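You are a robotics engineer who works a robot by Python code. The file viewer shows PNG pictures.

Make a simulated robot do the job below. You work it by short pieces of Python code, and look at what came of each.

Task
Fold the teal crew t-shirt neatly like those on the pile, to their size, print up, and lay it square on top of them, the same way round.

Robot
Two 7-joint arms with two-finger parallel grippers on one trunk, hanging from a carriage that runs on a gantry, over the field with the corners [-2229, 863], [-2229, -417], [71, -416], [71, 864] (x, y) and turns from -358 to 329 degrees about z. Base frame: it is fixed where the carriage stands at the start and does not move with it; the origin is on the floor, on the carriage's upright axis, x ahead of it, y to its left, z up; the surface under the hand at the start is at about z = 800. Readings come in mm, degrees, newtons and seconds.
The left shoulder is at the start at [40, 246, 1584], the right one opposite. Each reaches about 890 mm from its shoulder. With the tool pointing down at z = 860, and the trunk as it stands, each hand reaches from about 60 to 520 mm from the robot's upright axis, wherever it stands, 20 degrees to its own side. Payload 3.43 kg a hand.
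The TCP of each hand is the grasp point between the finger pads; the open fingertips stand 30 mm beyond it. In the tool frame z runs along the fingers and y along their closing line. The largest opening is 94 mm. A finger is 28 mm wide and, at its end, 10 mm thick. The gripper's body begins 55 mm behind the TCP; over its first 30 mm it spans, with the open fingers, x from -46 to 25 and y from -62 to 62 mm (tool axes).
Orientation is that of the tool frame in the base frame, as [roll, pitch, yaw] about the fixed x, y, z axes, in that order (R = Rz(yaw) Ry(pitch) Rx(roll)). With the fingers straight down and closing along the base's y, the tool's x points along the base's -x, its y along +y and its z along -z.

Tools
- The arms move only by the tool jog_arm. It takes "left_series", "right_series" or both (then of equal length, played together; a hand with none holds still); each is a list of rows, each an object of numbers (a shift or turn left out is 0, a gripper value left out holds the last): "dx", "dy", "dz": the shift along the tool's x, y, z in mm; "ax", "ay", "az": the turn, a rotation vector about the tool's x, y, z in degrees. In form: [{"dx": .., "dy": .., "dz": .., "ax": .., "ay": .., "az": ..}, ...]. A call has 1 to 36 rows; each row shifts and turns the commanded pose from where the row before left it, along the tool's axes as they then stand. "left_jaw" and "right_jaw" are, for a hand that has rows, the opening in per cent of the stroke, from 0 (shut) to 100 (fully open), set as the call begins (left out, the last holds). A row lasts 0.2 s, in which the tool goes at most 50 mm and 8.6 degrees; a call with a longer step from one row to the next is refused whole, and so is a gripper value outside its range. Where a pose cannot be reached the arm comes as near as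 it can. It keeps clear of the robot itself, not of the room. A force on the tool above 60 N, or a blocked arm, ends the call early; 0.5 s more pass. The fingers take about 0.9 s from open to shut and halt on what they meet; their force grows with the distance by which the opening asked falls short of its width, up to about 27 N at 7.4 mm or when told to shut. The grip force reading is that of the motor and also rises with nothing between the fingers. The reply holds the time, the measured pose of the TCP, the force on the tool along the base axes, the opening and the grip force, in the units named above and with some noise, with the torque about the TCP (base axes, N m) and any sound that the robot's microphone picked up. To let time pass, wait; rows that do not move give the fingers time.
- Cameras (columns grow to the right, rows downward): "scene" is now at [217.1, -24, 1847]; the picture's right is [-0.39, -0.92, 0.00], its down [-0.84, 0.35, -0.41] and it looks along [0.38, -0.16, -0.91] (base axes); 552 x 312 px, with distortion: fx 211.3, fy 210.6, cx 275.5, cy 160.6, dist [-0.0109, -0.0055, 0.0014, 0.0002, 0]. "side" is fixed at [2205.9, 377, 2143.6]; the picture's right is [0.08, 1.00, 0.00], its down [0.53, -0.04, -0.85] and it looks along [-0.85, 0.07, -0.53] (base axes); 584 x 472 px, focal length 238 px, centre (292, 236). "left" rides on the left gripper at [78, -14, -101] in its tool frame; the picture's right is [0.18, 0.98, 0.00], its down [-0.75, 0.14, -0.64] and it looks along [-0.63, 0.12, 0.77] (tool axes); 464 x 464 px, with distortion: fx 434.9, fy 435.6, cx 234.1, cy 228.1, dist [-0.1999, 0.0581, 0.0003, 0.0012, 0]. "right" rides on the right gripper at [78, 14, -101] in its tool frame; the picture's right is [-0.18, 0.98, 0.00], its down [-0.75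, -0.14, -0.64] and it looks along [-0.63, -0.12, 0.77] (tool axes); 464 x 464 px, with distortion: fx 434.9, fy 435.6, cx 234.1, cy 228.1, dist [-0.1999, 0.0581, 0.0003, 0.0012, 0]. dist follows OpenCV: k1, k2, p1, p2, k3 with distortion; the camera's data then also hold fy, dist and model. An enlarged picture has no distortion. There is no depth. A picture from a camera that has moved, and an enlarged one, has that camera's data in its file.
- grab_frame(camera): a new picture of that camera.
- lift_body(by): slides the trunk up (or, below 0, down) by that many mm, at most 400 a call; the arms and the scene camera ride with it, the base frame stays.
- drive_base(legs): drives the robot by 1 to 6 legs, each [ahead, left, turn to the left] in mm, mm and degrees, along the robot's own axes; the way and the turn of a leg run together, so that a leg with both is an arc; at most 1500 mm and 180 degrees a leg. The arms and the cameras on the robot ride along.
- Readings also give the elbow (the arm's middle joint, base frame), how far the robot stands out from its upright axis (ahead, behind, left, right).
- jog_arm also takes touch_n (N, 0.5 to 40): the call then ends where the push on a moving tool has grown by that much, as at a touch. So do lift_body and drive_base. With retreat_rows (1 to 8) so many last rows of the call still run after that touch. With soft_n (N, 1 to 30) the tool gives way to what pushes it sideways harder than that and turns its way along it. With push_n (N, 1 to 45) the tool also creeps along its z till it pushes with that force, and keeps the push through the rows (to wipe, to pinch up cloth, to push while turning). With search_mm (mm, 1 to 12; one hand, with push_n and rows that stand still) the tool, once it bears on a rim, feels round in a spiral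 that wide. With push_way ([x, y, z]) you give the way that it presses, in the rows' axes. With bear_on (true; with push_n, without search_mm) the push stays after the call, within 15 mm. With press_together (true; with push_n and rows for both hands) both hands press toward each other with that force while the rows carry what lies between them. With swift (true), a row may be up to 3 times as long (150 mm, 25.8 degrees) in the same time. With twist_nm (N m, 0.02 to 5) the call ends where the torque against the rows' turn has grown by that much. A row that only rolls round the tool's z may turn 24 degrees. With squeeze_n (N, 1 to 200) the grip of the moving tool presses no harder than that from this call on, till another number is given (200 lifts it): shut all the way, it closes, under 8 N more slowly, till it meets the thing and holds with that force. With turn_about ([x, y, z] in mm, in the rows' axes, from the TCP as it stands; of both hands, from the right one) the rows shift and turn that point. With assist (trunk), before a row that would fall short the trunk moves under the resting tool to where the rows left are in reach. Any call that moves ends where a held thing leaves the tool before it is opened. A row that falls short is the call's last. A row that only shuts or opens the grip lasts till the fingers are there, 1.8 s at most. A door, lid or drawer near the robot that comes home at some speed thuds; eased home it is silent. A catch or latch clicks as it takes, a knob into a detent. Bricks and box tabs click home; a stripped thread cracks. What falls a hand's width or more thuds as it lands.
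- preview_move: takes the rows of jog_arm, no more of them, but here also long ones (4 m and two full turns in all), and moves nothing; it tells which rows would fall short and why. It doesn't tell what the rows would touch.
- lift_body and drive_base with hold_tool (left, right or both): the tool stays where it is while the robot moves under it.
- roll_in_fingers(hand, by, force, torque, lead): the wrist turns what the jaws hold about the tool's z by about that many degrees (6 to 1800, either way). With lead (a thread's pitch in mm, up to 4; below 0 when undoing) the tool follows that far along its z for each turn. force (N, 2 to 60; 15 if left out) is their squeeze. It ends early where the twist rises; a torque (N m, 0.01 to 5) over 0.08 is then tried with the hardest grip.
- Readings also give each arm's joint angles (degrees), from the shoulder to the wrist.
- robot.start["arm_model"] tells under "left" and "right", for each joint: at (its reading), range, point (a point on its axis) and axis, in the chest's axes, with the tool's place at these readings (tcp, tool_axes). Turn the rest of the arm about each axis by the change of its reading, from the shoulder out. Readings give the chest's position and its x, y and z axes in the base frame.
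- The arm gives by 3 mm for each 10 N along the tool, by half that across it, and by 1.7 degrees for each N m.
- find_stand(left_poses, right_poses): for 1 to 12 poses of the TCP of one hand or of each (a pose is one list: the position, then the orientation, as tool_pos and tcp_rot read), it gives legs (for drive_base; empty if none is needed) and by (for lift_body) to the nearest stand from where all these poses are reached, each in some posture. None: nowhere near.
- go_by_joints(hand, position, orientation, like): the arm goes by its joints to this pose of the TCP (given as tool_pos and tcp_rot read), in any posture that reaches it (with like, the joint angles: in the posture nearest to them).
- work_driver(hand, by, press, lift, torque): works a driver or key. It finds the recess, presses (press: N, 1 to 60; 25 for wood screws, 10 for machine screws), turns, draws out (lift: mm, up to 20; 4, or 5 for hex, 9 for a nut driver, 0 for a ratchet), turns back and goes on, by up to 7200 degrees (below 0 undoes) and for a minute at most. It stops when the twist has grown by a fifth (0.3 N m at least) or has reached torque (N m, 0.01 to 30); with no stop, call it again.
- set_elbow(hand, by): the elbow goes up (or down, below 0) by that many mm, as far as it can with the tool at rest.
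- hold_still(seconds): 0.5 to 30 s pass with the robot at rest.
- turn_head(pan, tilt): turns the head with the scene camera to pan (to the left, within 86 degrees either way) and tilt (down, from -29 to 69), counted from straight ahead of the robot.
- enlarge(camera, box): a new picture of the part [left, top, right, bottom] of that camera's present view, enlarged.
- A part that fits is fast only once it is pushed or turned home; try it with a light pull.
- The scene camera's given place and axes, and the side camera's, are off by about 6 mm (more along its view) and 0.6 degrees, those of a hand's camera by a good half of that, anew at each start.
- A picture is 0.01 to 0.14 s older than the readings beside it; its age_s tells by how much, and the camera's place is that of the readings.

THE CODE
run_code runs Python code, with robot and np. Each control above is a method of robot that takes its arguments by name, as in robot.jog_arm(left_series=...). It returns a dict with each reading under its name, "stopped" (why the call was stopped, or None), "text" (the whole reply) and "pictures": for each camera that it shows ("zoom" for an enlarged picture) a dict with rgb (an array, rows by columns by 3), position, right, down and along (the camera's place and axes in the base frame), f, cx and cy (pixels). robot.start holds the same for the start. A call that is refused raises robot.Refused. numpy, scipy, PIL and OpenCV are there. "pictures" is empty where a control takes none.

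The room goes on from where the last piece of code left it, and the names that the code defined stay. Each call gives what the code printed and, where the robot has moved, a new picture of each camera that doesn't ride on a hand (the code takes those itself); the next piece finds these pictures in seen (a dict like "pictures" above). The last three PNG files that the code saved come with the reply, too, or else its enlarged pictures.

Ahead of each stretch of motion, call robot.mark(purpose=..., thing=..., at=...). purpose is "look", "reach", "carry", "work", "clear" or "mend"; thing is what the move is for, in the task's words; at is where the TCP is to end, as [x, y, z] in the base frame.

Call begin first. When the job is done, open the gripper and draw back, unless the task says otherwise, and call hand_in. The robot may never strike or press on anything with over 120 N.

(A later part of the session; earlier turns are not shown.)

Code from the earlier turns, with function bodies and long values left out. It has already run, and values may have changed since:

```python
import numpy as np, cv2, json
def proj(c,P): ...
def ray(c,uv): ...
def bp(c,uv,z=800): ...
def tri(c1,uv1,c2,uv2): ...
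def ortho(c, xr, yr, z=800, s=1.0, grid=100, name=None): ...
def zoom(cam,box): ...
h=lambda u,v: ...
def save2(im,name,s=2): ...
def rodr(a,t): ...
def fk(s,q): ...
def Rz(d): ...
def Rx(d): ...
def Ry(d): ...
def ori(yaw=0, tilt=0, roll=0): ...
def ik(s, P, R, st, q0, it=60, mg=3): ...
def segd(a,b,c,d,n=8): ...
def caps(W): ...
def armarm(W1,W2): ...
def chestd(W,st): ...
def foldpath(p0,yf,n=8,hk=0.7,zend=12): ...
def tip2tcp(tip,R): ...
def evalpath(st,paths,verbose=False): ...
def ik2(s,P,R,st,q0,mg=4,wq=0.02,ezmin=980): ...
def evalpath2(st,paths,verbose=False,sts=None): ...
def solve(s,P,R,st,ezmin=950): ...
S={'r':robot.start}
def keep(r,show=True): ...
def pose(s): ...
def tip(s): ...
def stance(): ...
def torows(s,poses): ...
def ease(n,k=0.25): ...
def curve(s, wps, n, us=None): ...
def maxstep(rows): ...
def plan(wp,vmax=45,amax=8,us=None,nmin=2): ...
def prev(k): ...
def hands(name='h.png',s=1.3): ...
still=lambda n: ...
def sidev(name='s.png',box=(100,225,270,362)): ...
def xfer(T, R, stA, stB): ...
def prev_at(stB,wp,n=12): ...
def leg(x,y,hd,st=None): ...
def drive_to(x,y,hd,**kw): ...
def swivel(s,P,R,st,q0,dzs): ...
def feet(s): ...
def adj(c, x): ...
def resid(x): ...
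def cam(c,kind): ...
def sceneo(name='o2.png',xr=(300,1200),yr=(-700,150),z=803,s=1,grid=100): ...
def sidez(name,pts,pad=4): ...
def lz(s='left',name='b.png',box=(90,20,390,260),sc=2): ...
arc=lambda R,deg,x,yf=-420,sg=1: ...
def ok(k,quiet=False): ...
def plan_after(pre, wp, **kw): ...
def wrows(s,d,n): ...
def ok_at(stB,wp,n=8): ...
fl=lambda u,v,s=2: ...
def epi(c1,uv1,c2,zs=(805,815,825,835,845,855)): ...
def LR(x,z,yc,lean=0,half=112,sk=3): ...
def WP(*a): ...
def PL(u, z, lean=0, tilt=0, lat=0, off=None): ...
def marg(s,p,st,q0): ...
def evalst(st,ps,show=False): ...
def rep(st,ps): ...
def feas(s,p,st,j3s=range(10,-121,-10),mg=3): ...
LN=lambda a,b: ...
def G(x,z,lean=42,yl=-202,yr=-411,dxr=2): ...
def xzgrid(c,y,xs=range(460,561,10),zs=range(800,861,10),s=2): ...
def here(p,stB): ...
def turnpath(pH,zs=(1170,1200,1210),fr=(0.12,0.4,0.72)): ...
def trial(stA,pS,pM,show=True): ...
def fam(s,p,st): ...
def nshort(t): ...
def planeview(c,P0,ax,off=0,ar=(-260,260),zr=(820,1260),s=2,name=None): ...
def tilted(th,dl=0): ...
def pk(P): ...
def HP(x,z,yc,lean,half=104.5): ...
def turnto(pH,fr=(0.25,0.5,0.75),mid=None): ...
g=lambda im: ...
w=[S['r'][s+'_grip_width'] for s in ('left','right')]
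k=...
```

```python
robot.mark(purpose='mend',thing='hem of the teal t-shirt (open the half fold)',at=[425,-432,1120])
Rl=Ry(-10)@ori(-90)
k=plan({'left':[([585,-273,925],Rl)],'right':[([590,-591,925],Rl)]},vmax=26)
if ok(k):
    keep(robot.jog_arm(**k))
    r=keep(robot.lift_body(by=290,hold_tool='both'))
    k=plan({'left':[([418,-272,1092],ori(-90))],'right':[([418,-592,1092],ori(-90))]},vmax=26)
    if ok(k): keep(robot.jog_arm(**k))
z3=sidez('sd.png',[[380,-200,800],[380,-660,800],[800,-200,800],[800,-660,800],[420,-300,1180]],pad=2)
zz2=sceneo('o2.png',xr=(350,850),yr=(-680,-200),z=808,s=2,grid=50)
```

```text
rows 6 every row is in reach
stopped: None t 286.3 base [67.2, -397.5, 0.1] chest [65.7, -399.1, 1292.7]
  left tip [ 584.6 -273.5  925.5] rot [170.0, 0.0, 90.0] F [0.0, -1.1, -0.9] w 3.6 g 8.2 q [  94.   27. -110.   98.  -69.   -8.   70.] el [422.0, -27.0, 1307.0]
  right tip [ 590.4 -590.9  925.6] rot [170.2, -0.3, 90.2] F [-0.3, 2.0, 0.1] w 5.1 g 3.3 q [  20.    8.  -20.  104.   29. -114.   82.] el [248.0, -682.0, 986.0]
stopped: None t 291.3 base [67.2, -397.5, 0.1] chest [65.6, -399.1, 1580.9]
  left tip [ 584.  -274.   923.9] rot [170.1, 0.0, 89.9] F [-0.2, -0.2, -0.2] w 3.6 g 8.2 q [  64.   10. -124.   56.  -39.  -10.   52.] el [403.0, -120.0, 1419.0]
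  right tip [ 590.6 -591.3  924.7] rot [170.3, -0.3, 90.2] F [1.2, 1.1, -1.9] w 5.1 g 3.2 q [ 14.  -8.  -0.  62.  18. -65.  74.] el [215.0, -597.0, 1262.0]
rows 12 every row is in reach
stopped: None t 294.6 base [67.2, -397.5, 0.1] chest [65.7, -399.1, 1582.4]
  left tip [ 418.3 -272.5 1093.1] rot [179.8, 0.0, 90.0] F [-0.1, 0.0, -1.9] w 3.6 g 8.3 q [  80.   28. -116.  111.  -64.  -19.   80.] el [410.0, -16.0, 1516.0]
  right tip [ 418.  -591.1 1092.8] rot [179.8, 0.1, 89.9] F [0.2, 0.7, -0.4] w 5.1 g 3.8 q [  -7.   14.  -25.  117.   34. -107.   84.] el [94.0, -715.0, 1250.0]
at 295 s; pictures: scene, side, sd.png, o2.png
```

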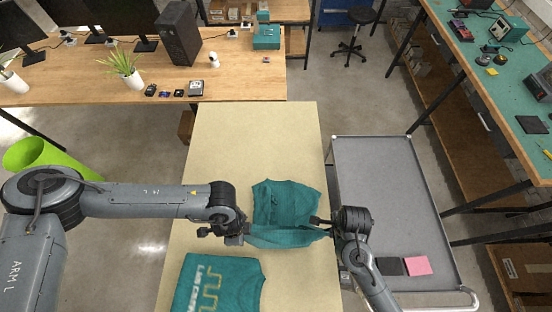

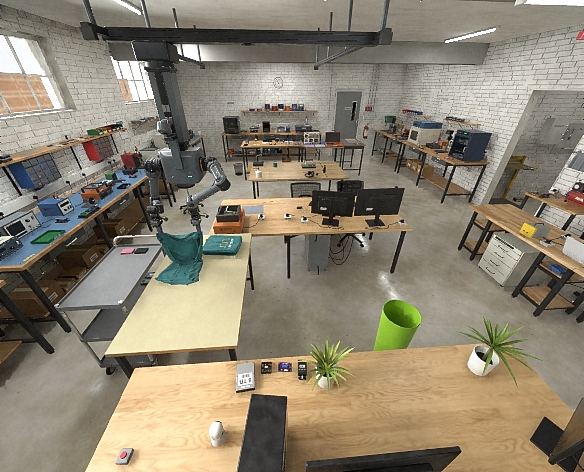

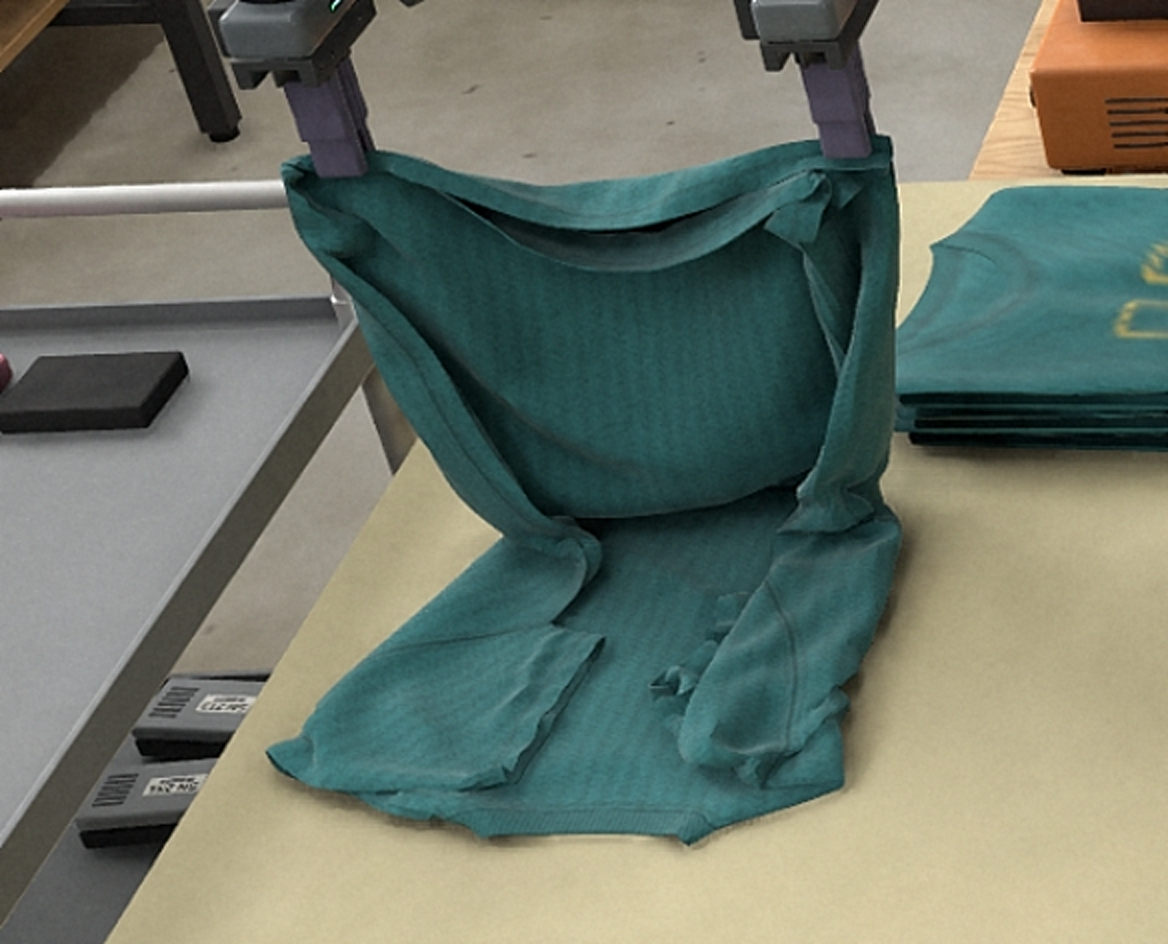

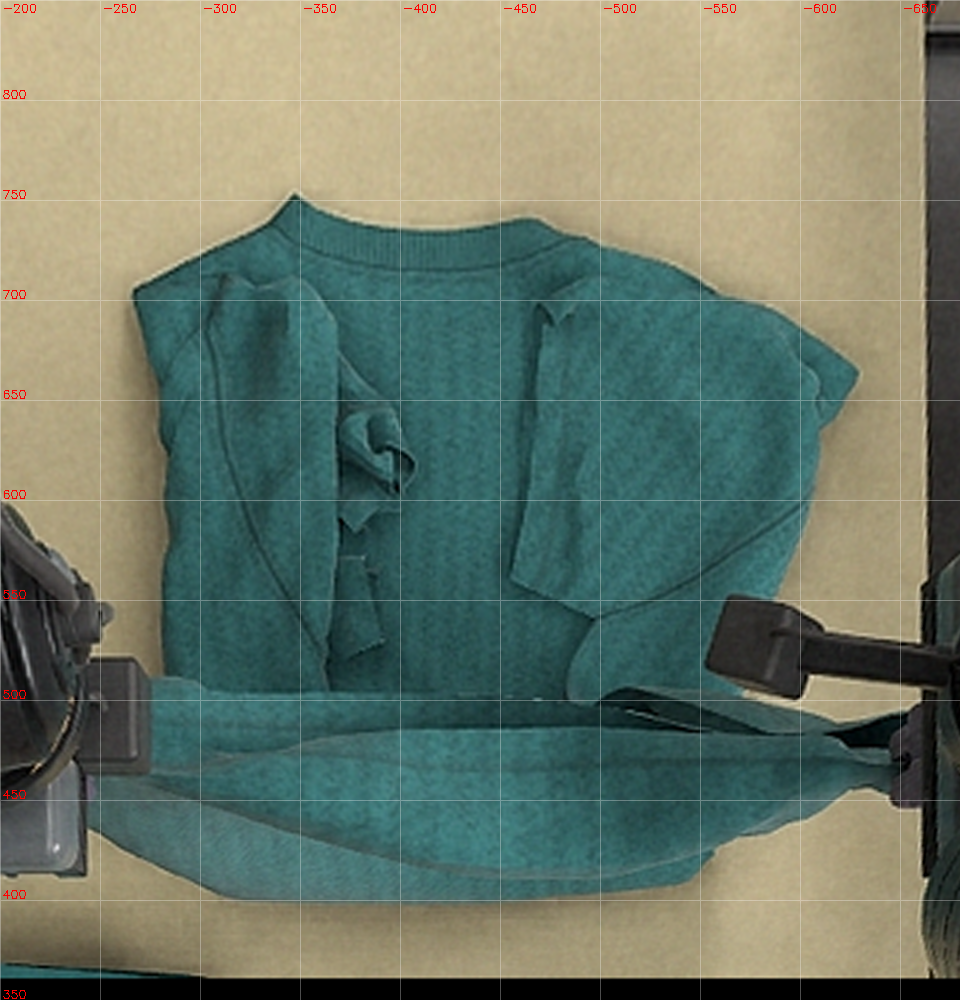

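```python
robot.mark(purpose='mend',thing='hem of the teal t-shirt (lay the strip out flat again)',at=[230,-490,1160])
r=keep(drive_to(-190,-412,-6,hold_tool='both'))
def door(n=4):
    out=[]; l,r=tip('left'),tip('right')
    for f in np.linspace(0,1,n+1)[1:]:
        x=418+(232-418)*f**1.3; z=1093+(1130-1093)*min(1,f*1.5); yl=l[1]+(-372-l[1])*f; span=274+44*np.cos(np.pi*f)
        out.append({'left':([x,yl,z],ori(-90)),'right':([x+18*np.sin(np.pi*f),yl-span,z],ori(-90+180*f))})
    return out
d=door(6); k=plan(WP(*d),vmax=22,amax=8.2,us=list(np.linspace(0,1,7))); print(len(k['left_series']),robot.preview_move(**k)['text'][:500])
print([ (np.round(p['left'][0]),np.round(p['right'][0])) for p in d])
```

```text
stopped: None t 300.9 base [-193.0, -411.4, -6.5] chest [-190.4, -411.9, 1581.8]
  left tip [ 417.9 -273.  1092.9] rot [-180.0, -0.1, 90.3] F [-0.3, -0.4, -1.5] w 3.6 g 7.6 q [  82.   18. -117.   57.  -61.    9.   49.] el [207.0, -129.0, 1521.0]
  right tip [ 417.9 -591.4 1092.4] rot [179.7, 0.2, 89.9] F [-1.6, 0.1, 0.9] w 5.1 g 3.3 q [ 39. -10. -12.  50.  23. -90.  77.] el [62.0, -621.0, 1342.0]
28 every row is in reach
[(array([ 400., -290., 1102.]), array([ 409., -602., 1102.])), (array([ 373., -306., 1112.]), array([ 389., -602., 1112.])), (array([ 342., -323., 1121.]), array([ 360., -597., 1121.])), (array([ 308., -339., 1130.]), array([ 324., -591., 1130.])), (array([ 271., -356., 1130.]), array([ 280., -591., 1130.])), (array([ 232., -372., 1130.]), array([ 232., -602., 1130.]))]
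at 301 s; pictures: scene, side
```

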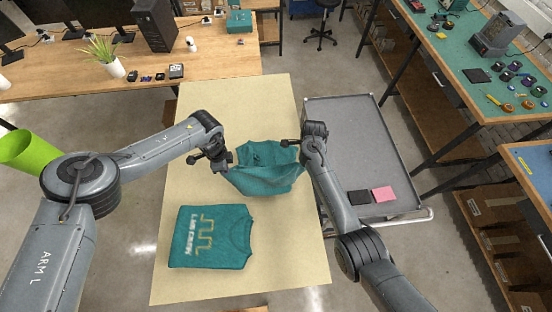

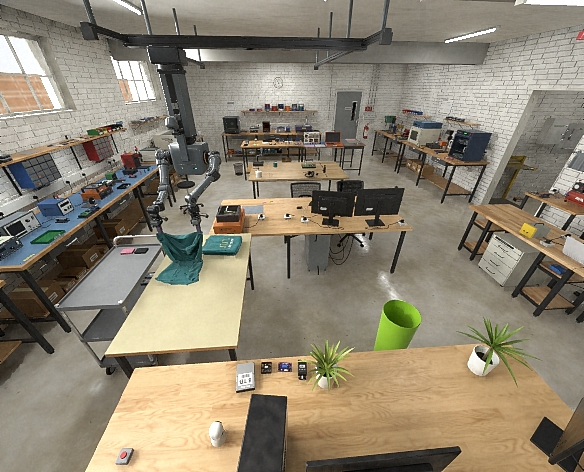

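```python
zp=sceneo('pile.png',xr=(30,430),yr=(-400,70),z=848,s=2.2,grid=50)
keep(robot.jog_arm(**k))
z3=sidez('sd.png',[[200,-250,800],[200,-660,800],[780,-200,800],[780,-660,800],[230,-300,1220]],pad=2)
zz2=sceneo('o2.png',xr=(200,800),yr=(-700,-200),z=808,s=1.8,grid=50)
```

```text
stopped: None t 309.7 base [-193.0, -411.4, -6.5] chest [-190.4, -411.8, 1582.5]
  left tip [ 231.8 -372.2 1129.8] rot [180.0, -0.2, 89.8] F [0.0, 0.5, -1.4] w 3.6 g 8.2 q [  82.   22. -109.  100.  -70.  -11.   84.] el [205.0, -109.0, 1529.0]
  right tip [ 231.9 -601.4 1129.9] rot [-180.0, 0.0, -90.2] F [1.7, 0.2, 0.4] w 3.4 g 26.5 q [  82.   30. -108.  100.  -69.  -10.   63.] el [110.0, -836.0, 1532.0]
at 310 s; pictures: scene, side, pile.png, sd.png, o2.png
```

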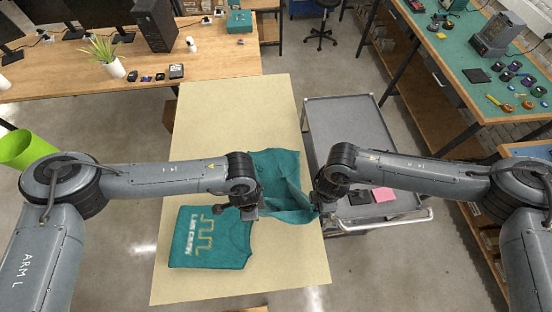

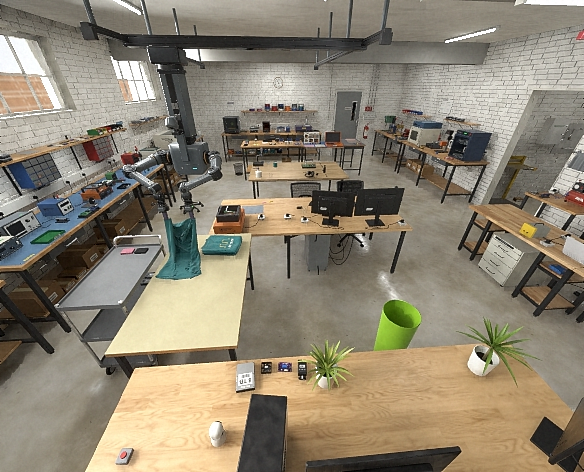

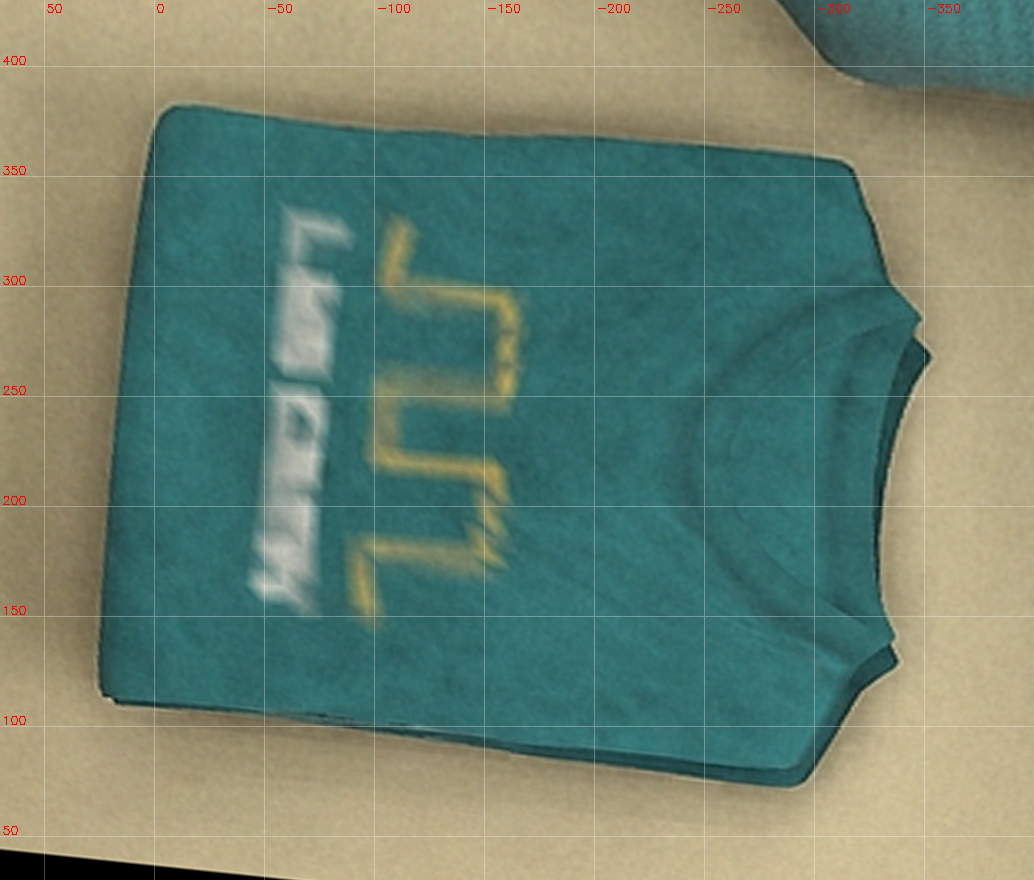

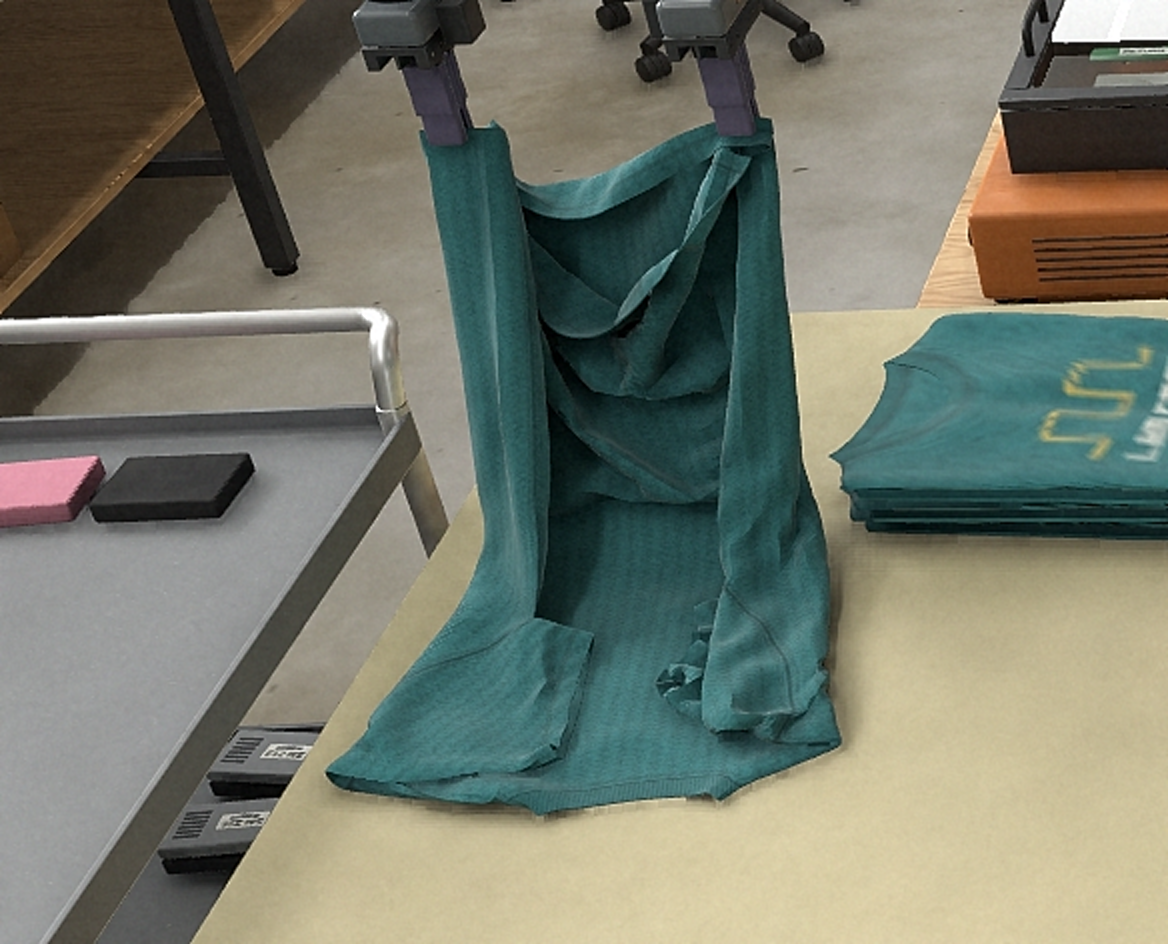

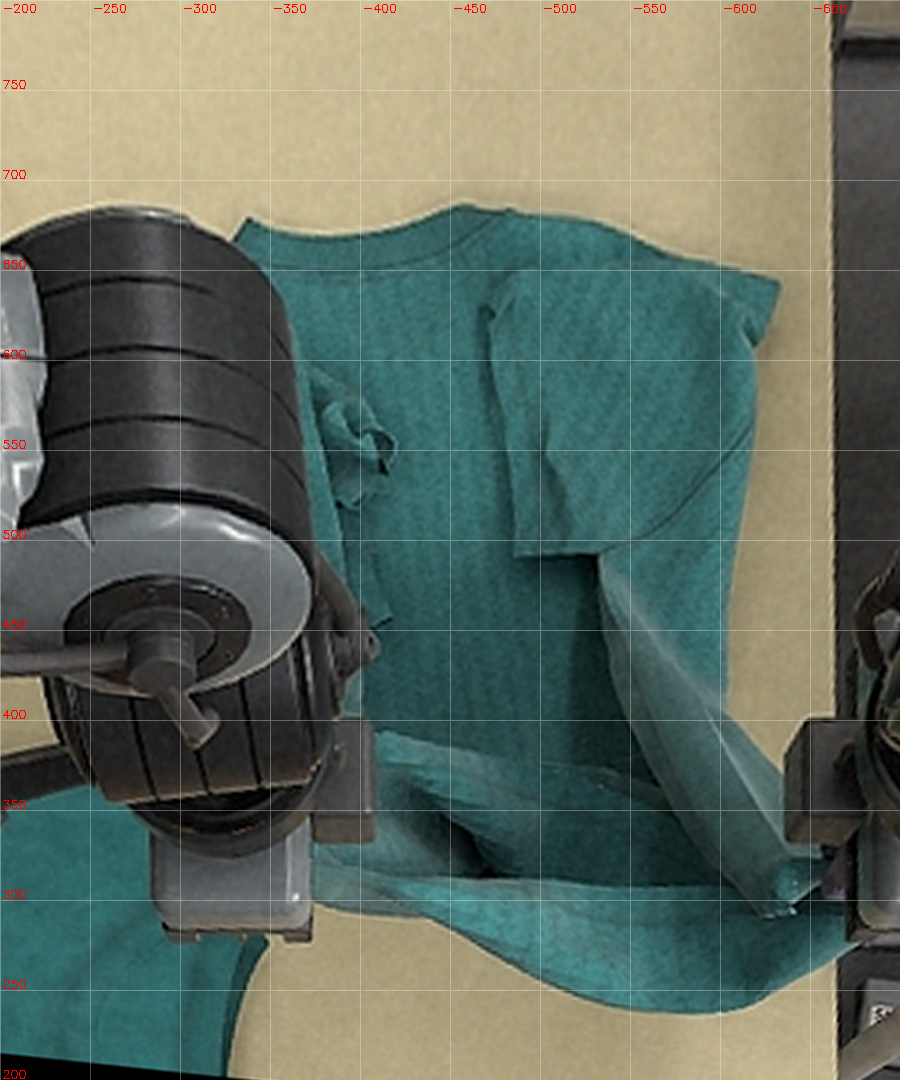

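```python
robot.mark(purpose='mend',thing='hem of the teal t-shirt (lay the strip out flat again)',at=[25,-535,845])
keep(robot.lift_body(by=-125),show=False)
r=keep(drive_to(-375,-412,-10,hold_tool='both'))
Rl=ori(-83); Rr=ori(97)
k=plan({'left':[([130,-402,925],Rl),([14,-416,822],Rl)],'right':[([150,-636,925],Rr),([42,-648,822],Rr)]},vmax=24)
if ok(k): keep(robot.jog_arm(**k))
z3=sidez('sd.png',[[-40,-300,800],[-40,-680,800],[720,-220,800],[720,-680,800],[0,-400,950]],pad=2)
zz2=sceneo('o2.png',xr=(-60,740),yr=(-700,-200),z=808,s=1.4,grid=50)
hands('h.png')
```

```text
stopped: None t 316.6 base [-374.2, -412.0, -9.9] chest [-375.4, -411.7, 1456.9]
  left tip [ 231.2 -370.8 1004.9] rot [-179.9, -0.2, 90.2] F [-0.4, -1.2, -0.1] w 3.6 g 7.8 q [  84.   13. -113.   58.  -66.    8.   57.] el [43.0, -185.0, 1411.0]
  right tip [ 232.  -600.3 1005.3] rot [-179.9, -0.3, -90.1] F [-1.1, 1.6, 0.1] w 3.4 g 26.5 q [  80.   -9. -123.   23.  -67.   24.   30.] el [-47.0, -639.0, 1384.0]
rows 17 every row is in reach
stopped: None t 321.0 base [-374.3, -412.0, -9.9] chest [-375.3, -411.8, 1456.7]
  left tip [  14.1 -417.   822.3] rot [179.9, 0.0, 96.7] F [0.5, -0.5, 0.0] w 3.7 g 7.8 q [  62.   12. -115.   76.  -53.  -20.   80.] el [0.0, -184.0, 1286.0]
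  right tip [  42.3 -648.   822.4] rot [-180.0, -0.1, -83.1] F [1.4, 1.1, -0.2] w 3.4 g 27.2 q [  65.   21. -116.   70.  -50.  -11.   34.] el [-109.0, -803.0, 1305.0]
at 324 s; pictures: scene, side, sd.png, o2.png, h.png
```

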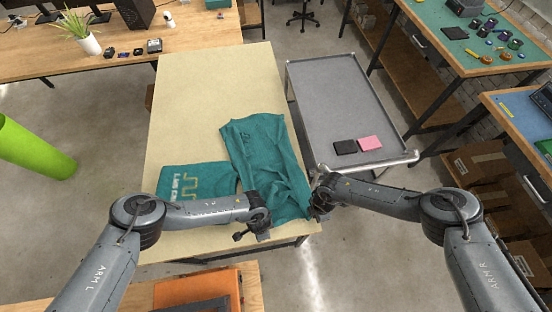

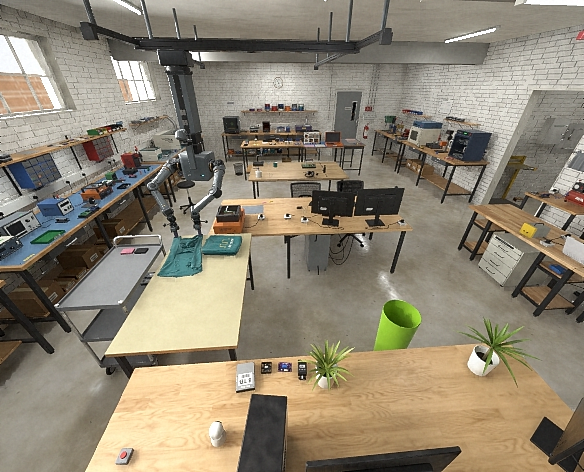

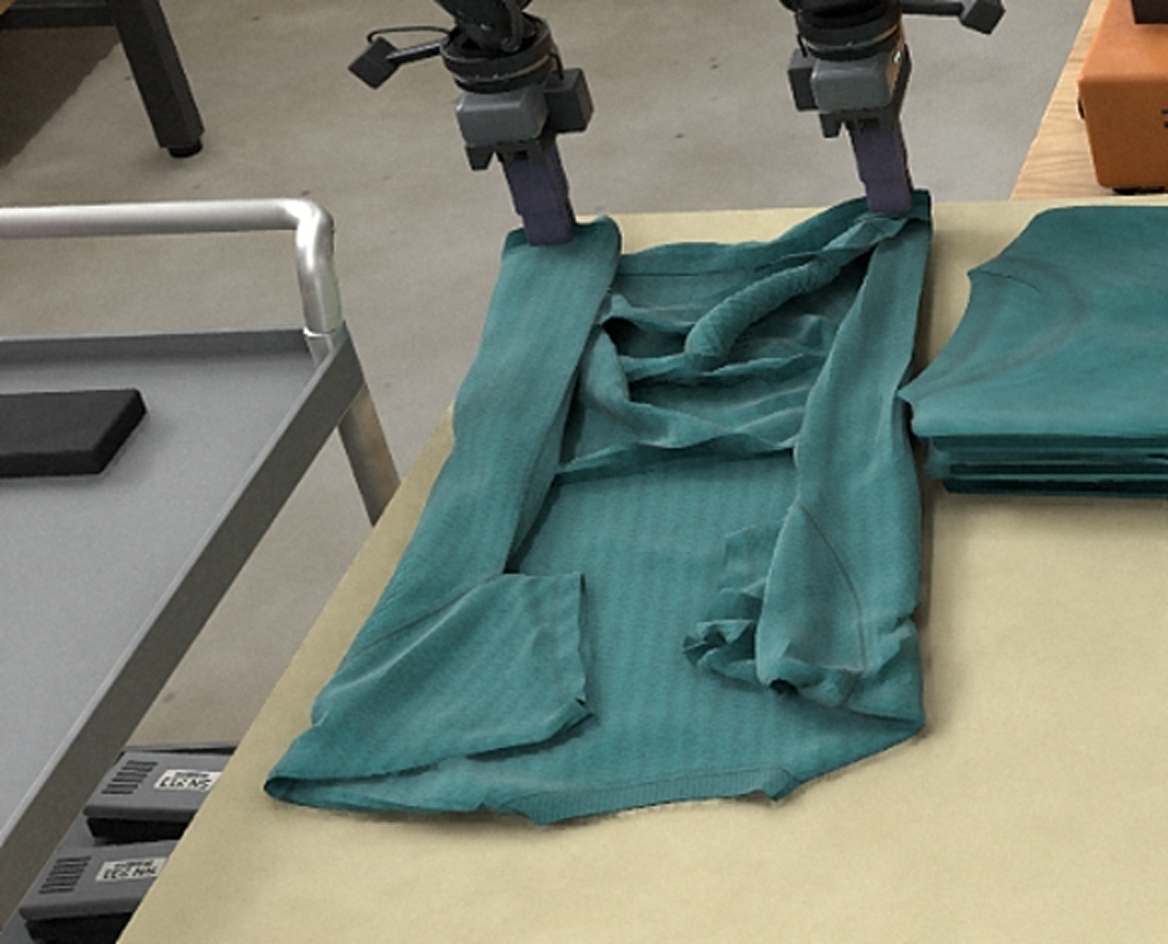

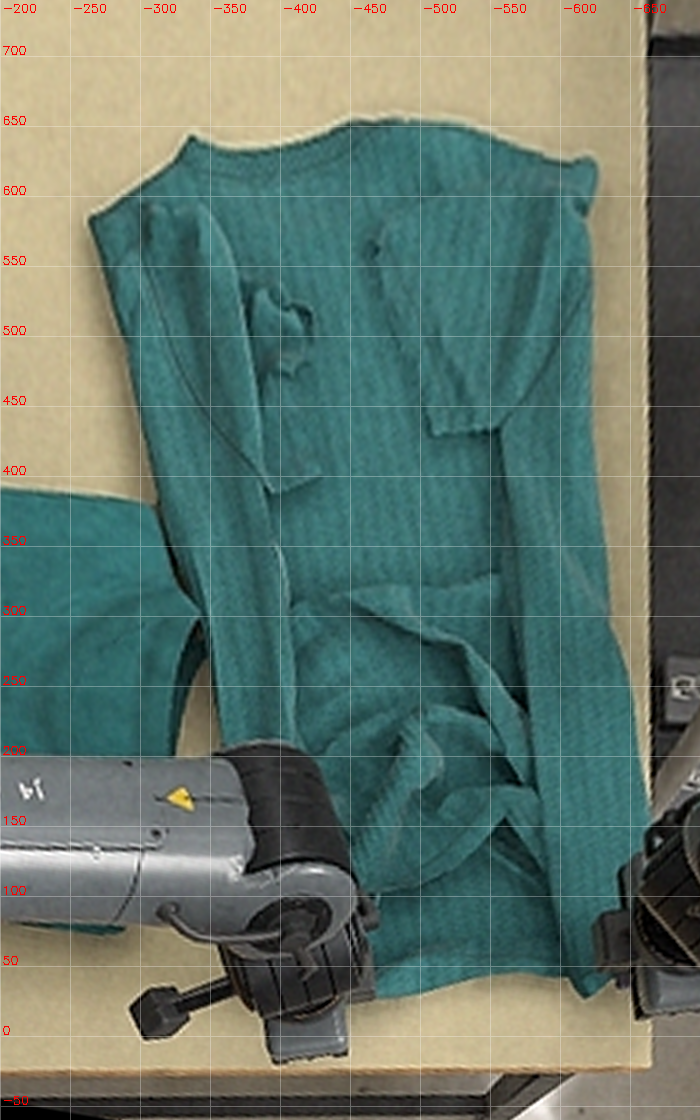

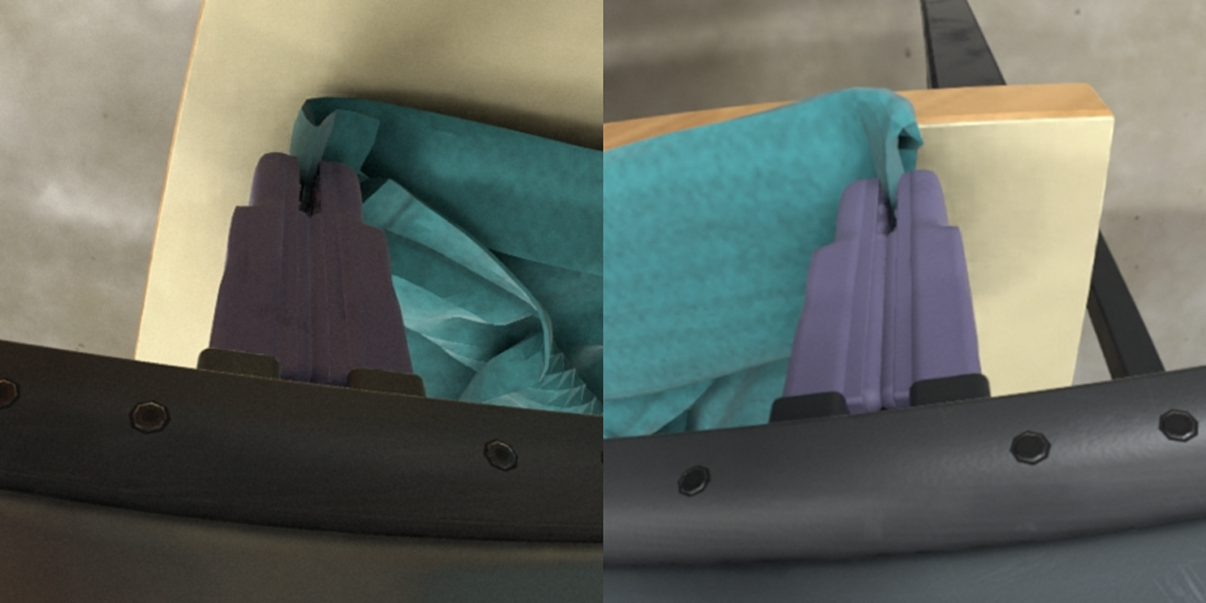

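```python
g=lambda im:np.clip((im/255.)**0.7*255*1.05,0,255).astype(np.uint8)
z3=sidez('sd.png',[[-10,-350,800],[-10,-620,800],[340,-330,800],[340,-600,800],[0,-400,850]],pad=1); save2(g(z3['rgb']),'sd.png',2)
a=zoom('left',[200,40,464,330]); save2(g(a['rgb']),'hz.png',2.2)
zs=zoom('scene',[245,160,320,235]); save2(g(zs['rgb']),'sc.png',2.4)
```

```text
at 330 s; pictures: sd.png, hz.png, sc.png
```

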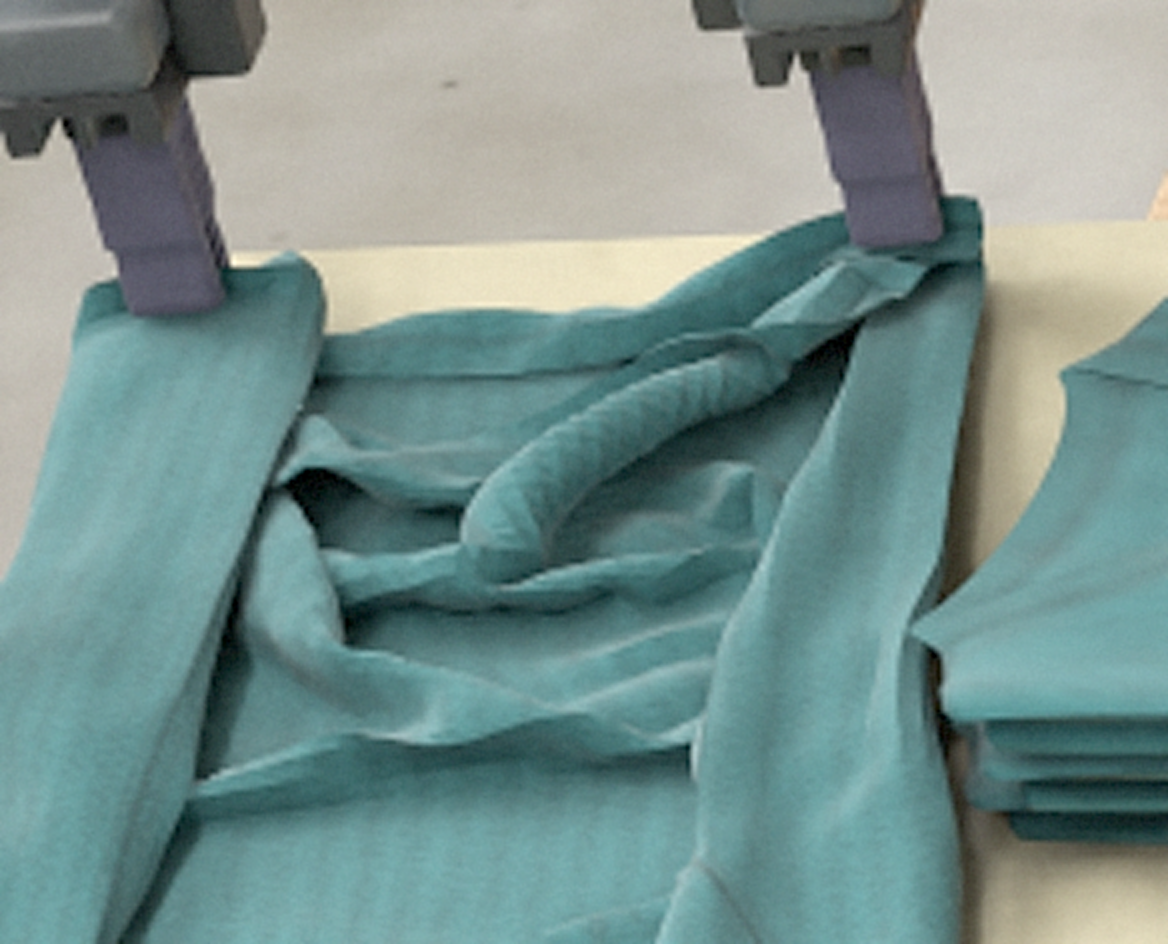

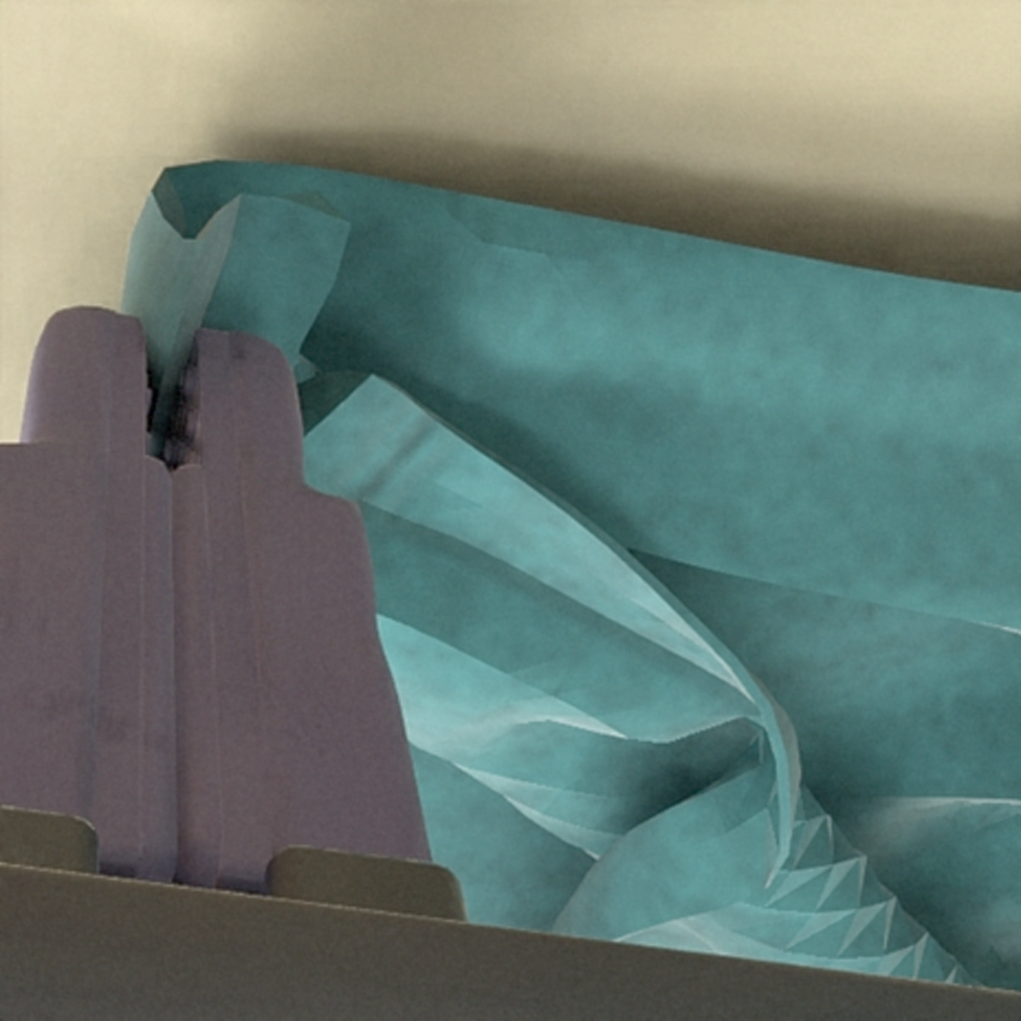

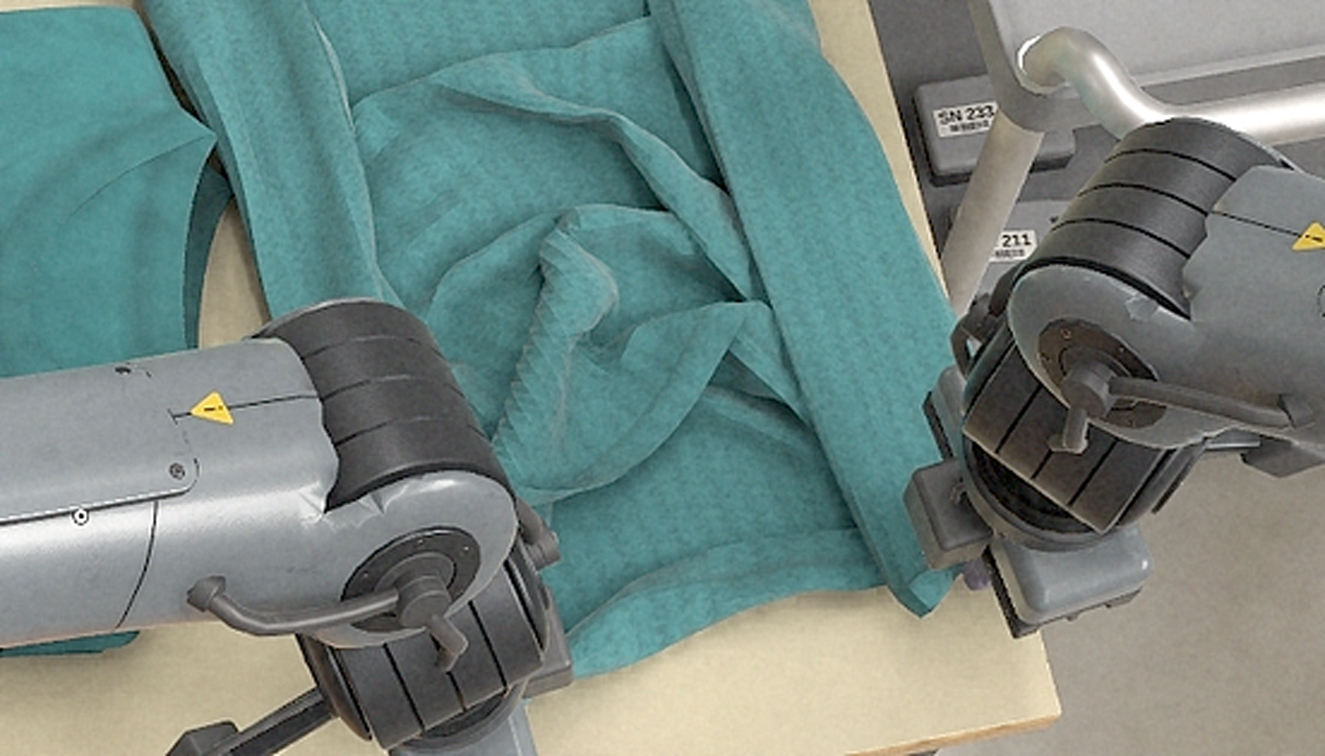

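```python
robot.mark(purpose='mend',thing='left hem corner of the teal t-shirt (re-grip at the side seam)',at=[20,-420,900])
k=plan_after({'left':still(3)},{'left':[([12,-417,845],ori(-83)),([25,-420,872],ori(-83))]},vmax=18)
if ok(k): keep(robot.jog_arm(**k,left_jaw=40,squeeze_n=200))
L=robot.grab_frame(camera='left')['pictures']['left']; save2(g(L['rgb']),'h.png',2.2)
z3=sidez('sd.png',[[-20,-360,800],[-20,-520,800],[150,-360,800],[150,-520,800],[0,-400,870]],pad=1); save2(g(z3['rgb']),'sd.png',2)
ortho(L,(-30,130),(-520,-360),z=815,s=5,grid=20,name='o.png')
```

```text
rows 7 every row is in reach
stopped: None t 333.4 base [-374.3, -412.0, -9.9] chest [-375.5, -411.8, 1457.1]
  left tip [  24.9 -419.3  872.2] rot [179.9, 0.0, 97.2] F [0.1, -0.1, -1.6] w 37.7 g 0.1 q [  67.   14. -113.   83.  -59.  -19.   85.] el [15.0, -173.0, 1315.0]
  right tip [  42.1 -648.2  822.4] rot [-180.0, -0.1, -83.1] F [0.4, 1.0, -0.8] w 3.4 g 26.9 q [  65.   21. -116.   70.  -50.  -11.   34.] el [-109.0, -802.0, 1305.0]
at 335 s; pictures: scene, side, h.png, sd.png, o.png
```

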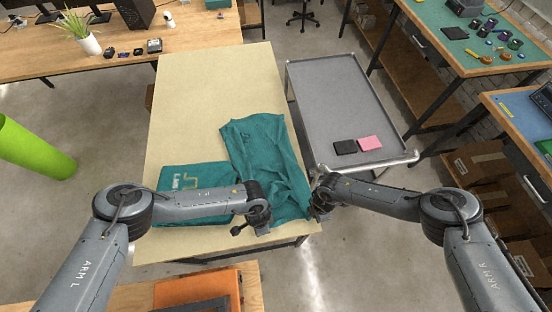

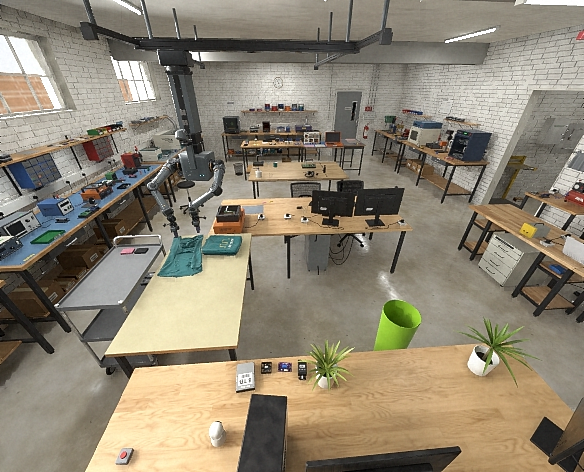

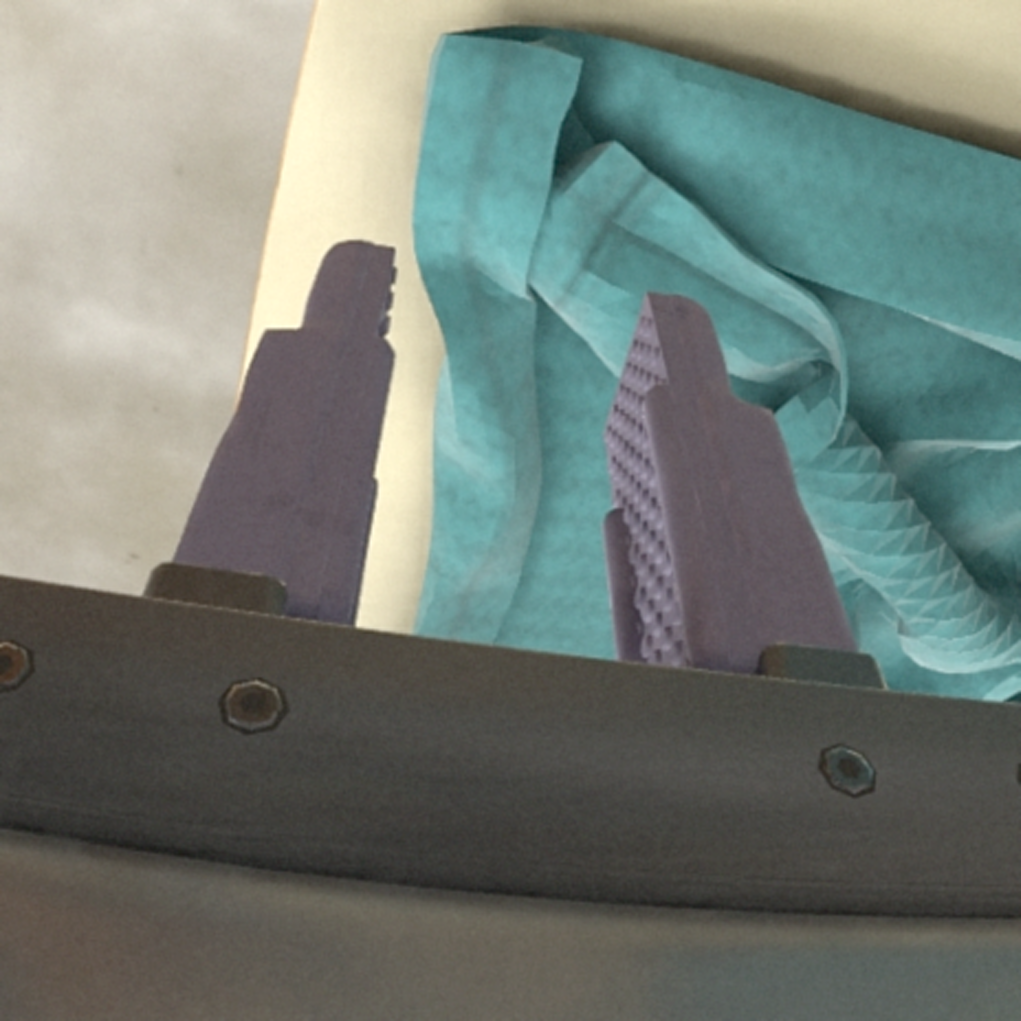

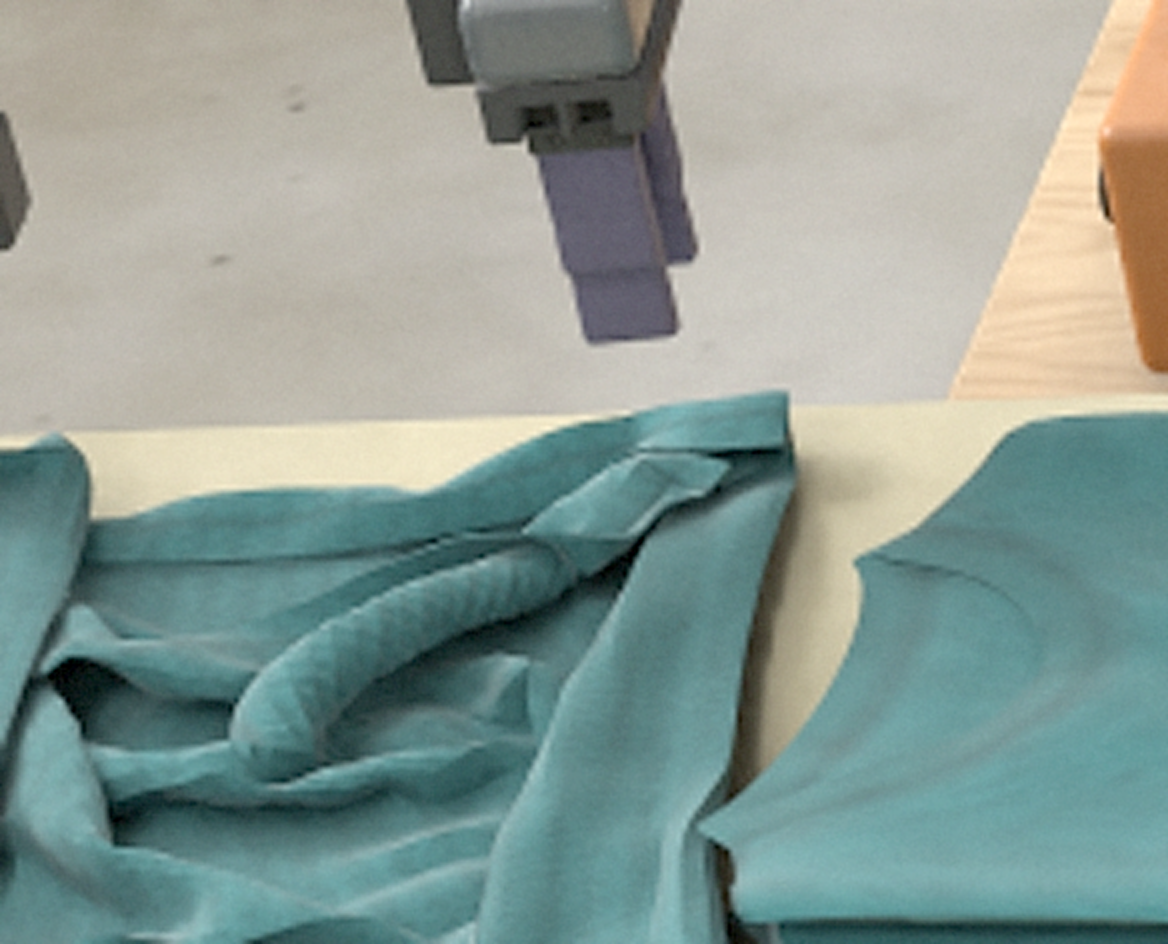

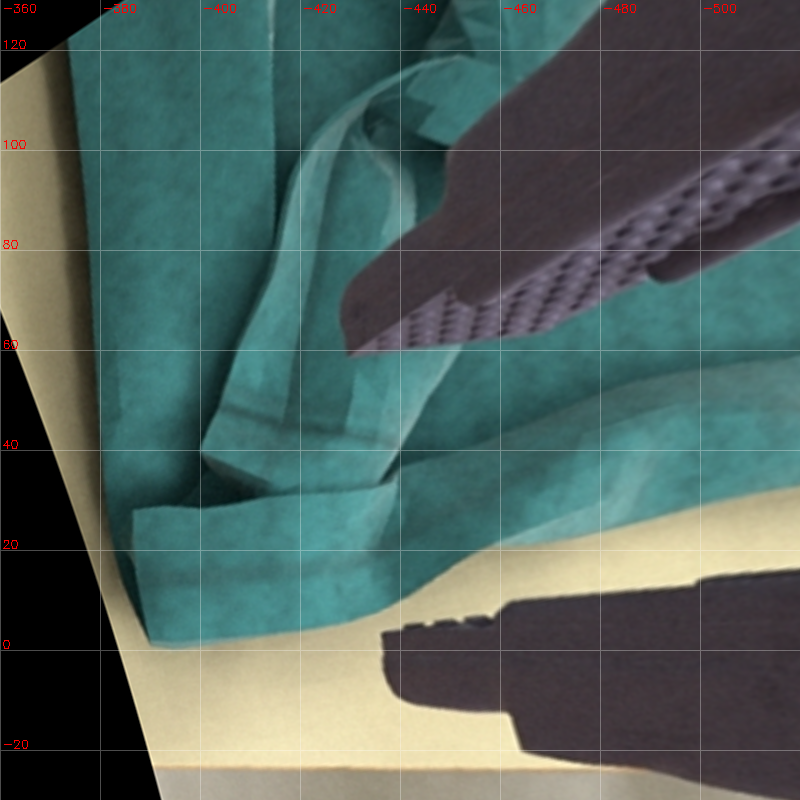

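```python
robot.mark(purpose='mend',thing='left hem corner of the teal t-shirt (re-grip at the side seam)',at=[56,-417,840])
k=plan({'left':[([52,-418,848],ori(-90)),([56,-417,811],ori(-90))]},vmax=16)
if ok(k):
    keep(robot.jog_arm(**k,left_jaw=32),show=False)
    keep(robot.jog_arm(left_series=still(4),push_n=4))
    keep(robot.jog_arm(left_series=still(9),left_jaw=0,push_n=4,squeeze_n=7))
L=robot.grab_frame(camera='left')['pictures']['left']; save2(g(L['rgb']),'h.png',2.2)
z3=sidez('sd.png',[[-20,-360,800],[-20,-520,800],[150,-360,800],[150,-520,800],[0,-400,870]],pad=1); save2(g(z3['rgb']),'sd.png',2)
```

```text
rows 8 every row is in reach
stopped: None t 339.0 base [-374.3, -412.0, -9.9] chest [-375.4, -411.8, 1456.9]
  left tip [  56.  -416.7  805.9] rot [-179.6, -0.1, 90.2] F [-0.4, 0.5, 0.2] w 29.8 g 0.5 q [  62.    8. -118.   64.  -50.  -11.   69.] el [-1.0, -207.0, 1287.0]
  right tip [  42.2 -648.2  822.4] rot [-180.0, -0.1, -83.1] F [0.1, 1.4, -0.8] w 3.4 g 27.2 q [  66.   20. -117.   70.  -49.  -10.   35.] el [-106.0, -801.0, 1308.0]
stopped: None t 343.3 base [-374.3, -412.0, -9.9] chest [-375.3, -411.8, 1456.9]
  left tip [  55.9 -417.5  804. ] rot [-179.8, 0.2, 89.9] F [0.2, 0.3, 2.4] w 2.0 g 8.0 q [  62.    8. -118.   64.  -50.  -12.   68.] el [-2.0, -207.0, 1285.0]
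  right tip [  42.4 -648.2  822.4] rot [-180.0, -0.1, -83.1] F [0.2, 1.3, -0.6] w 3.4 g 27.2 q [  66.   20. -117.   70.  -49.  -10.   35.] el [-106.0, -801.0, 1308.0]
at 345 s; pictures: scene, side, h.png, sd.png
```

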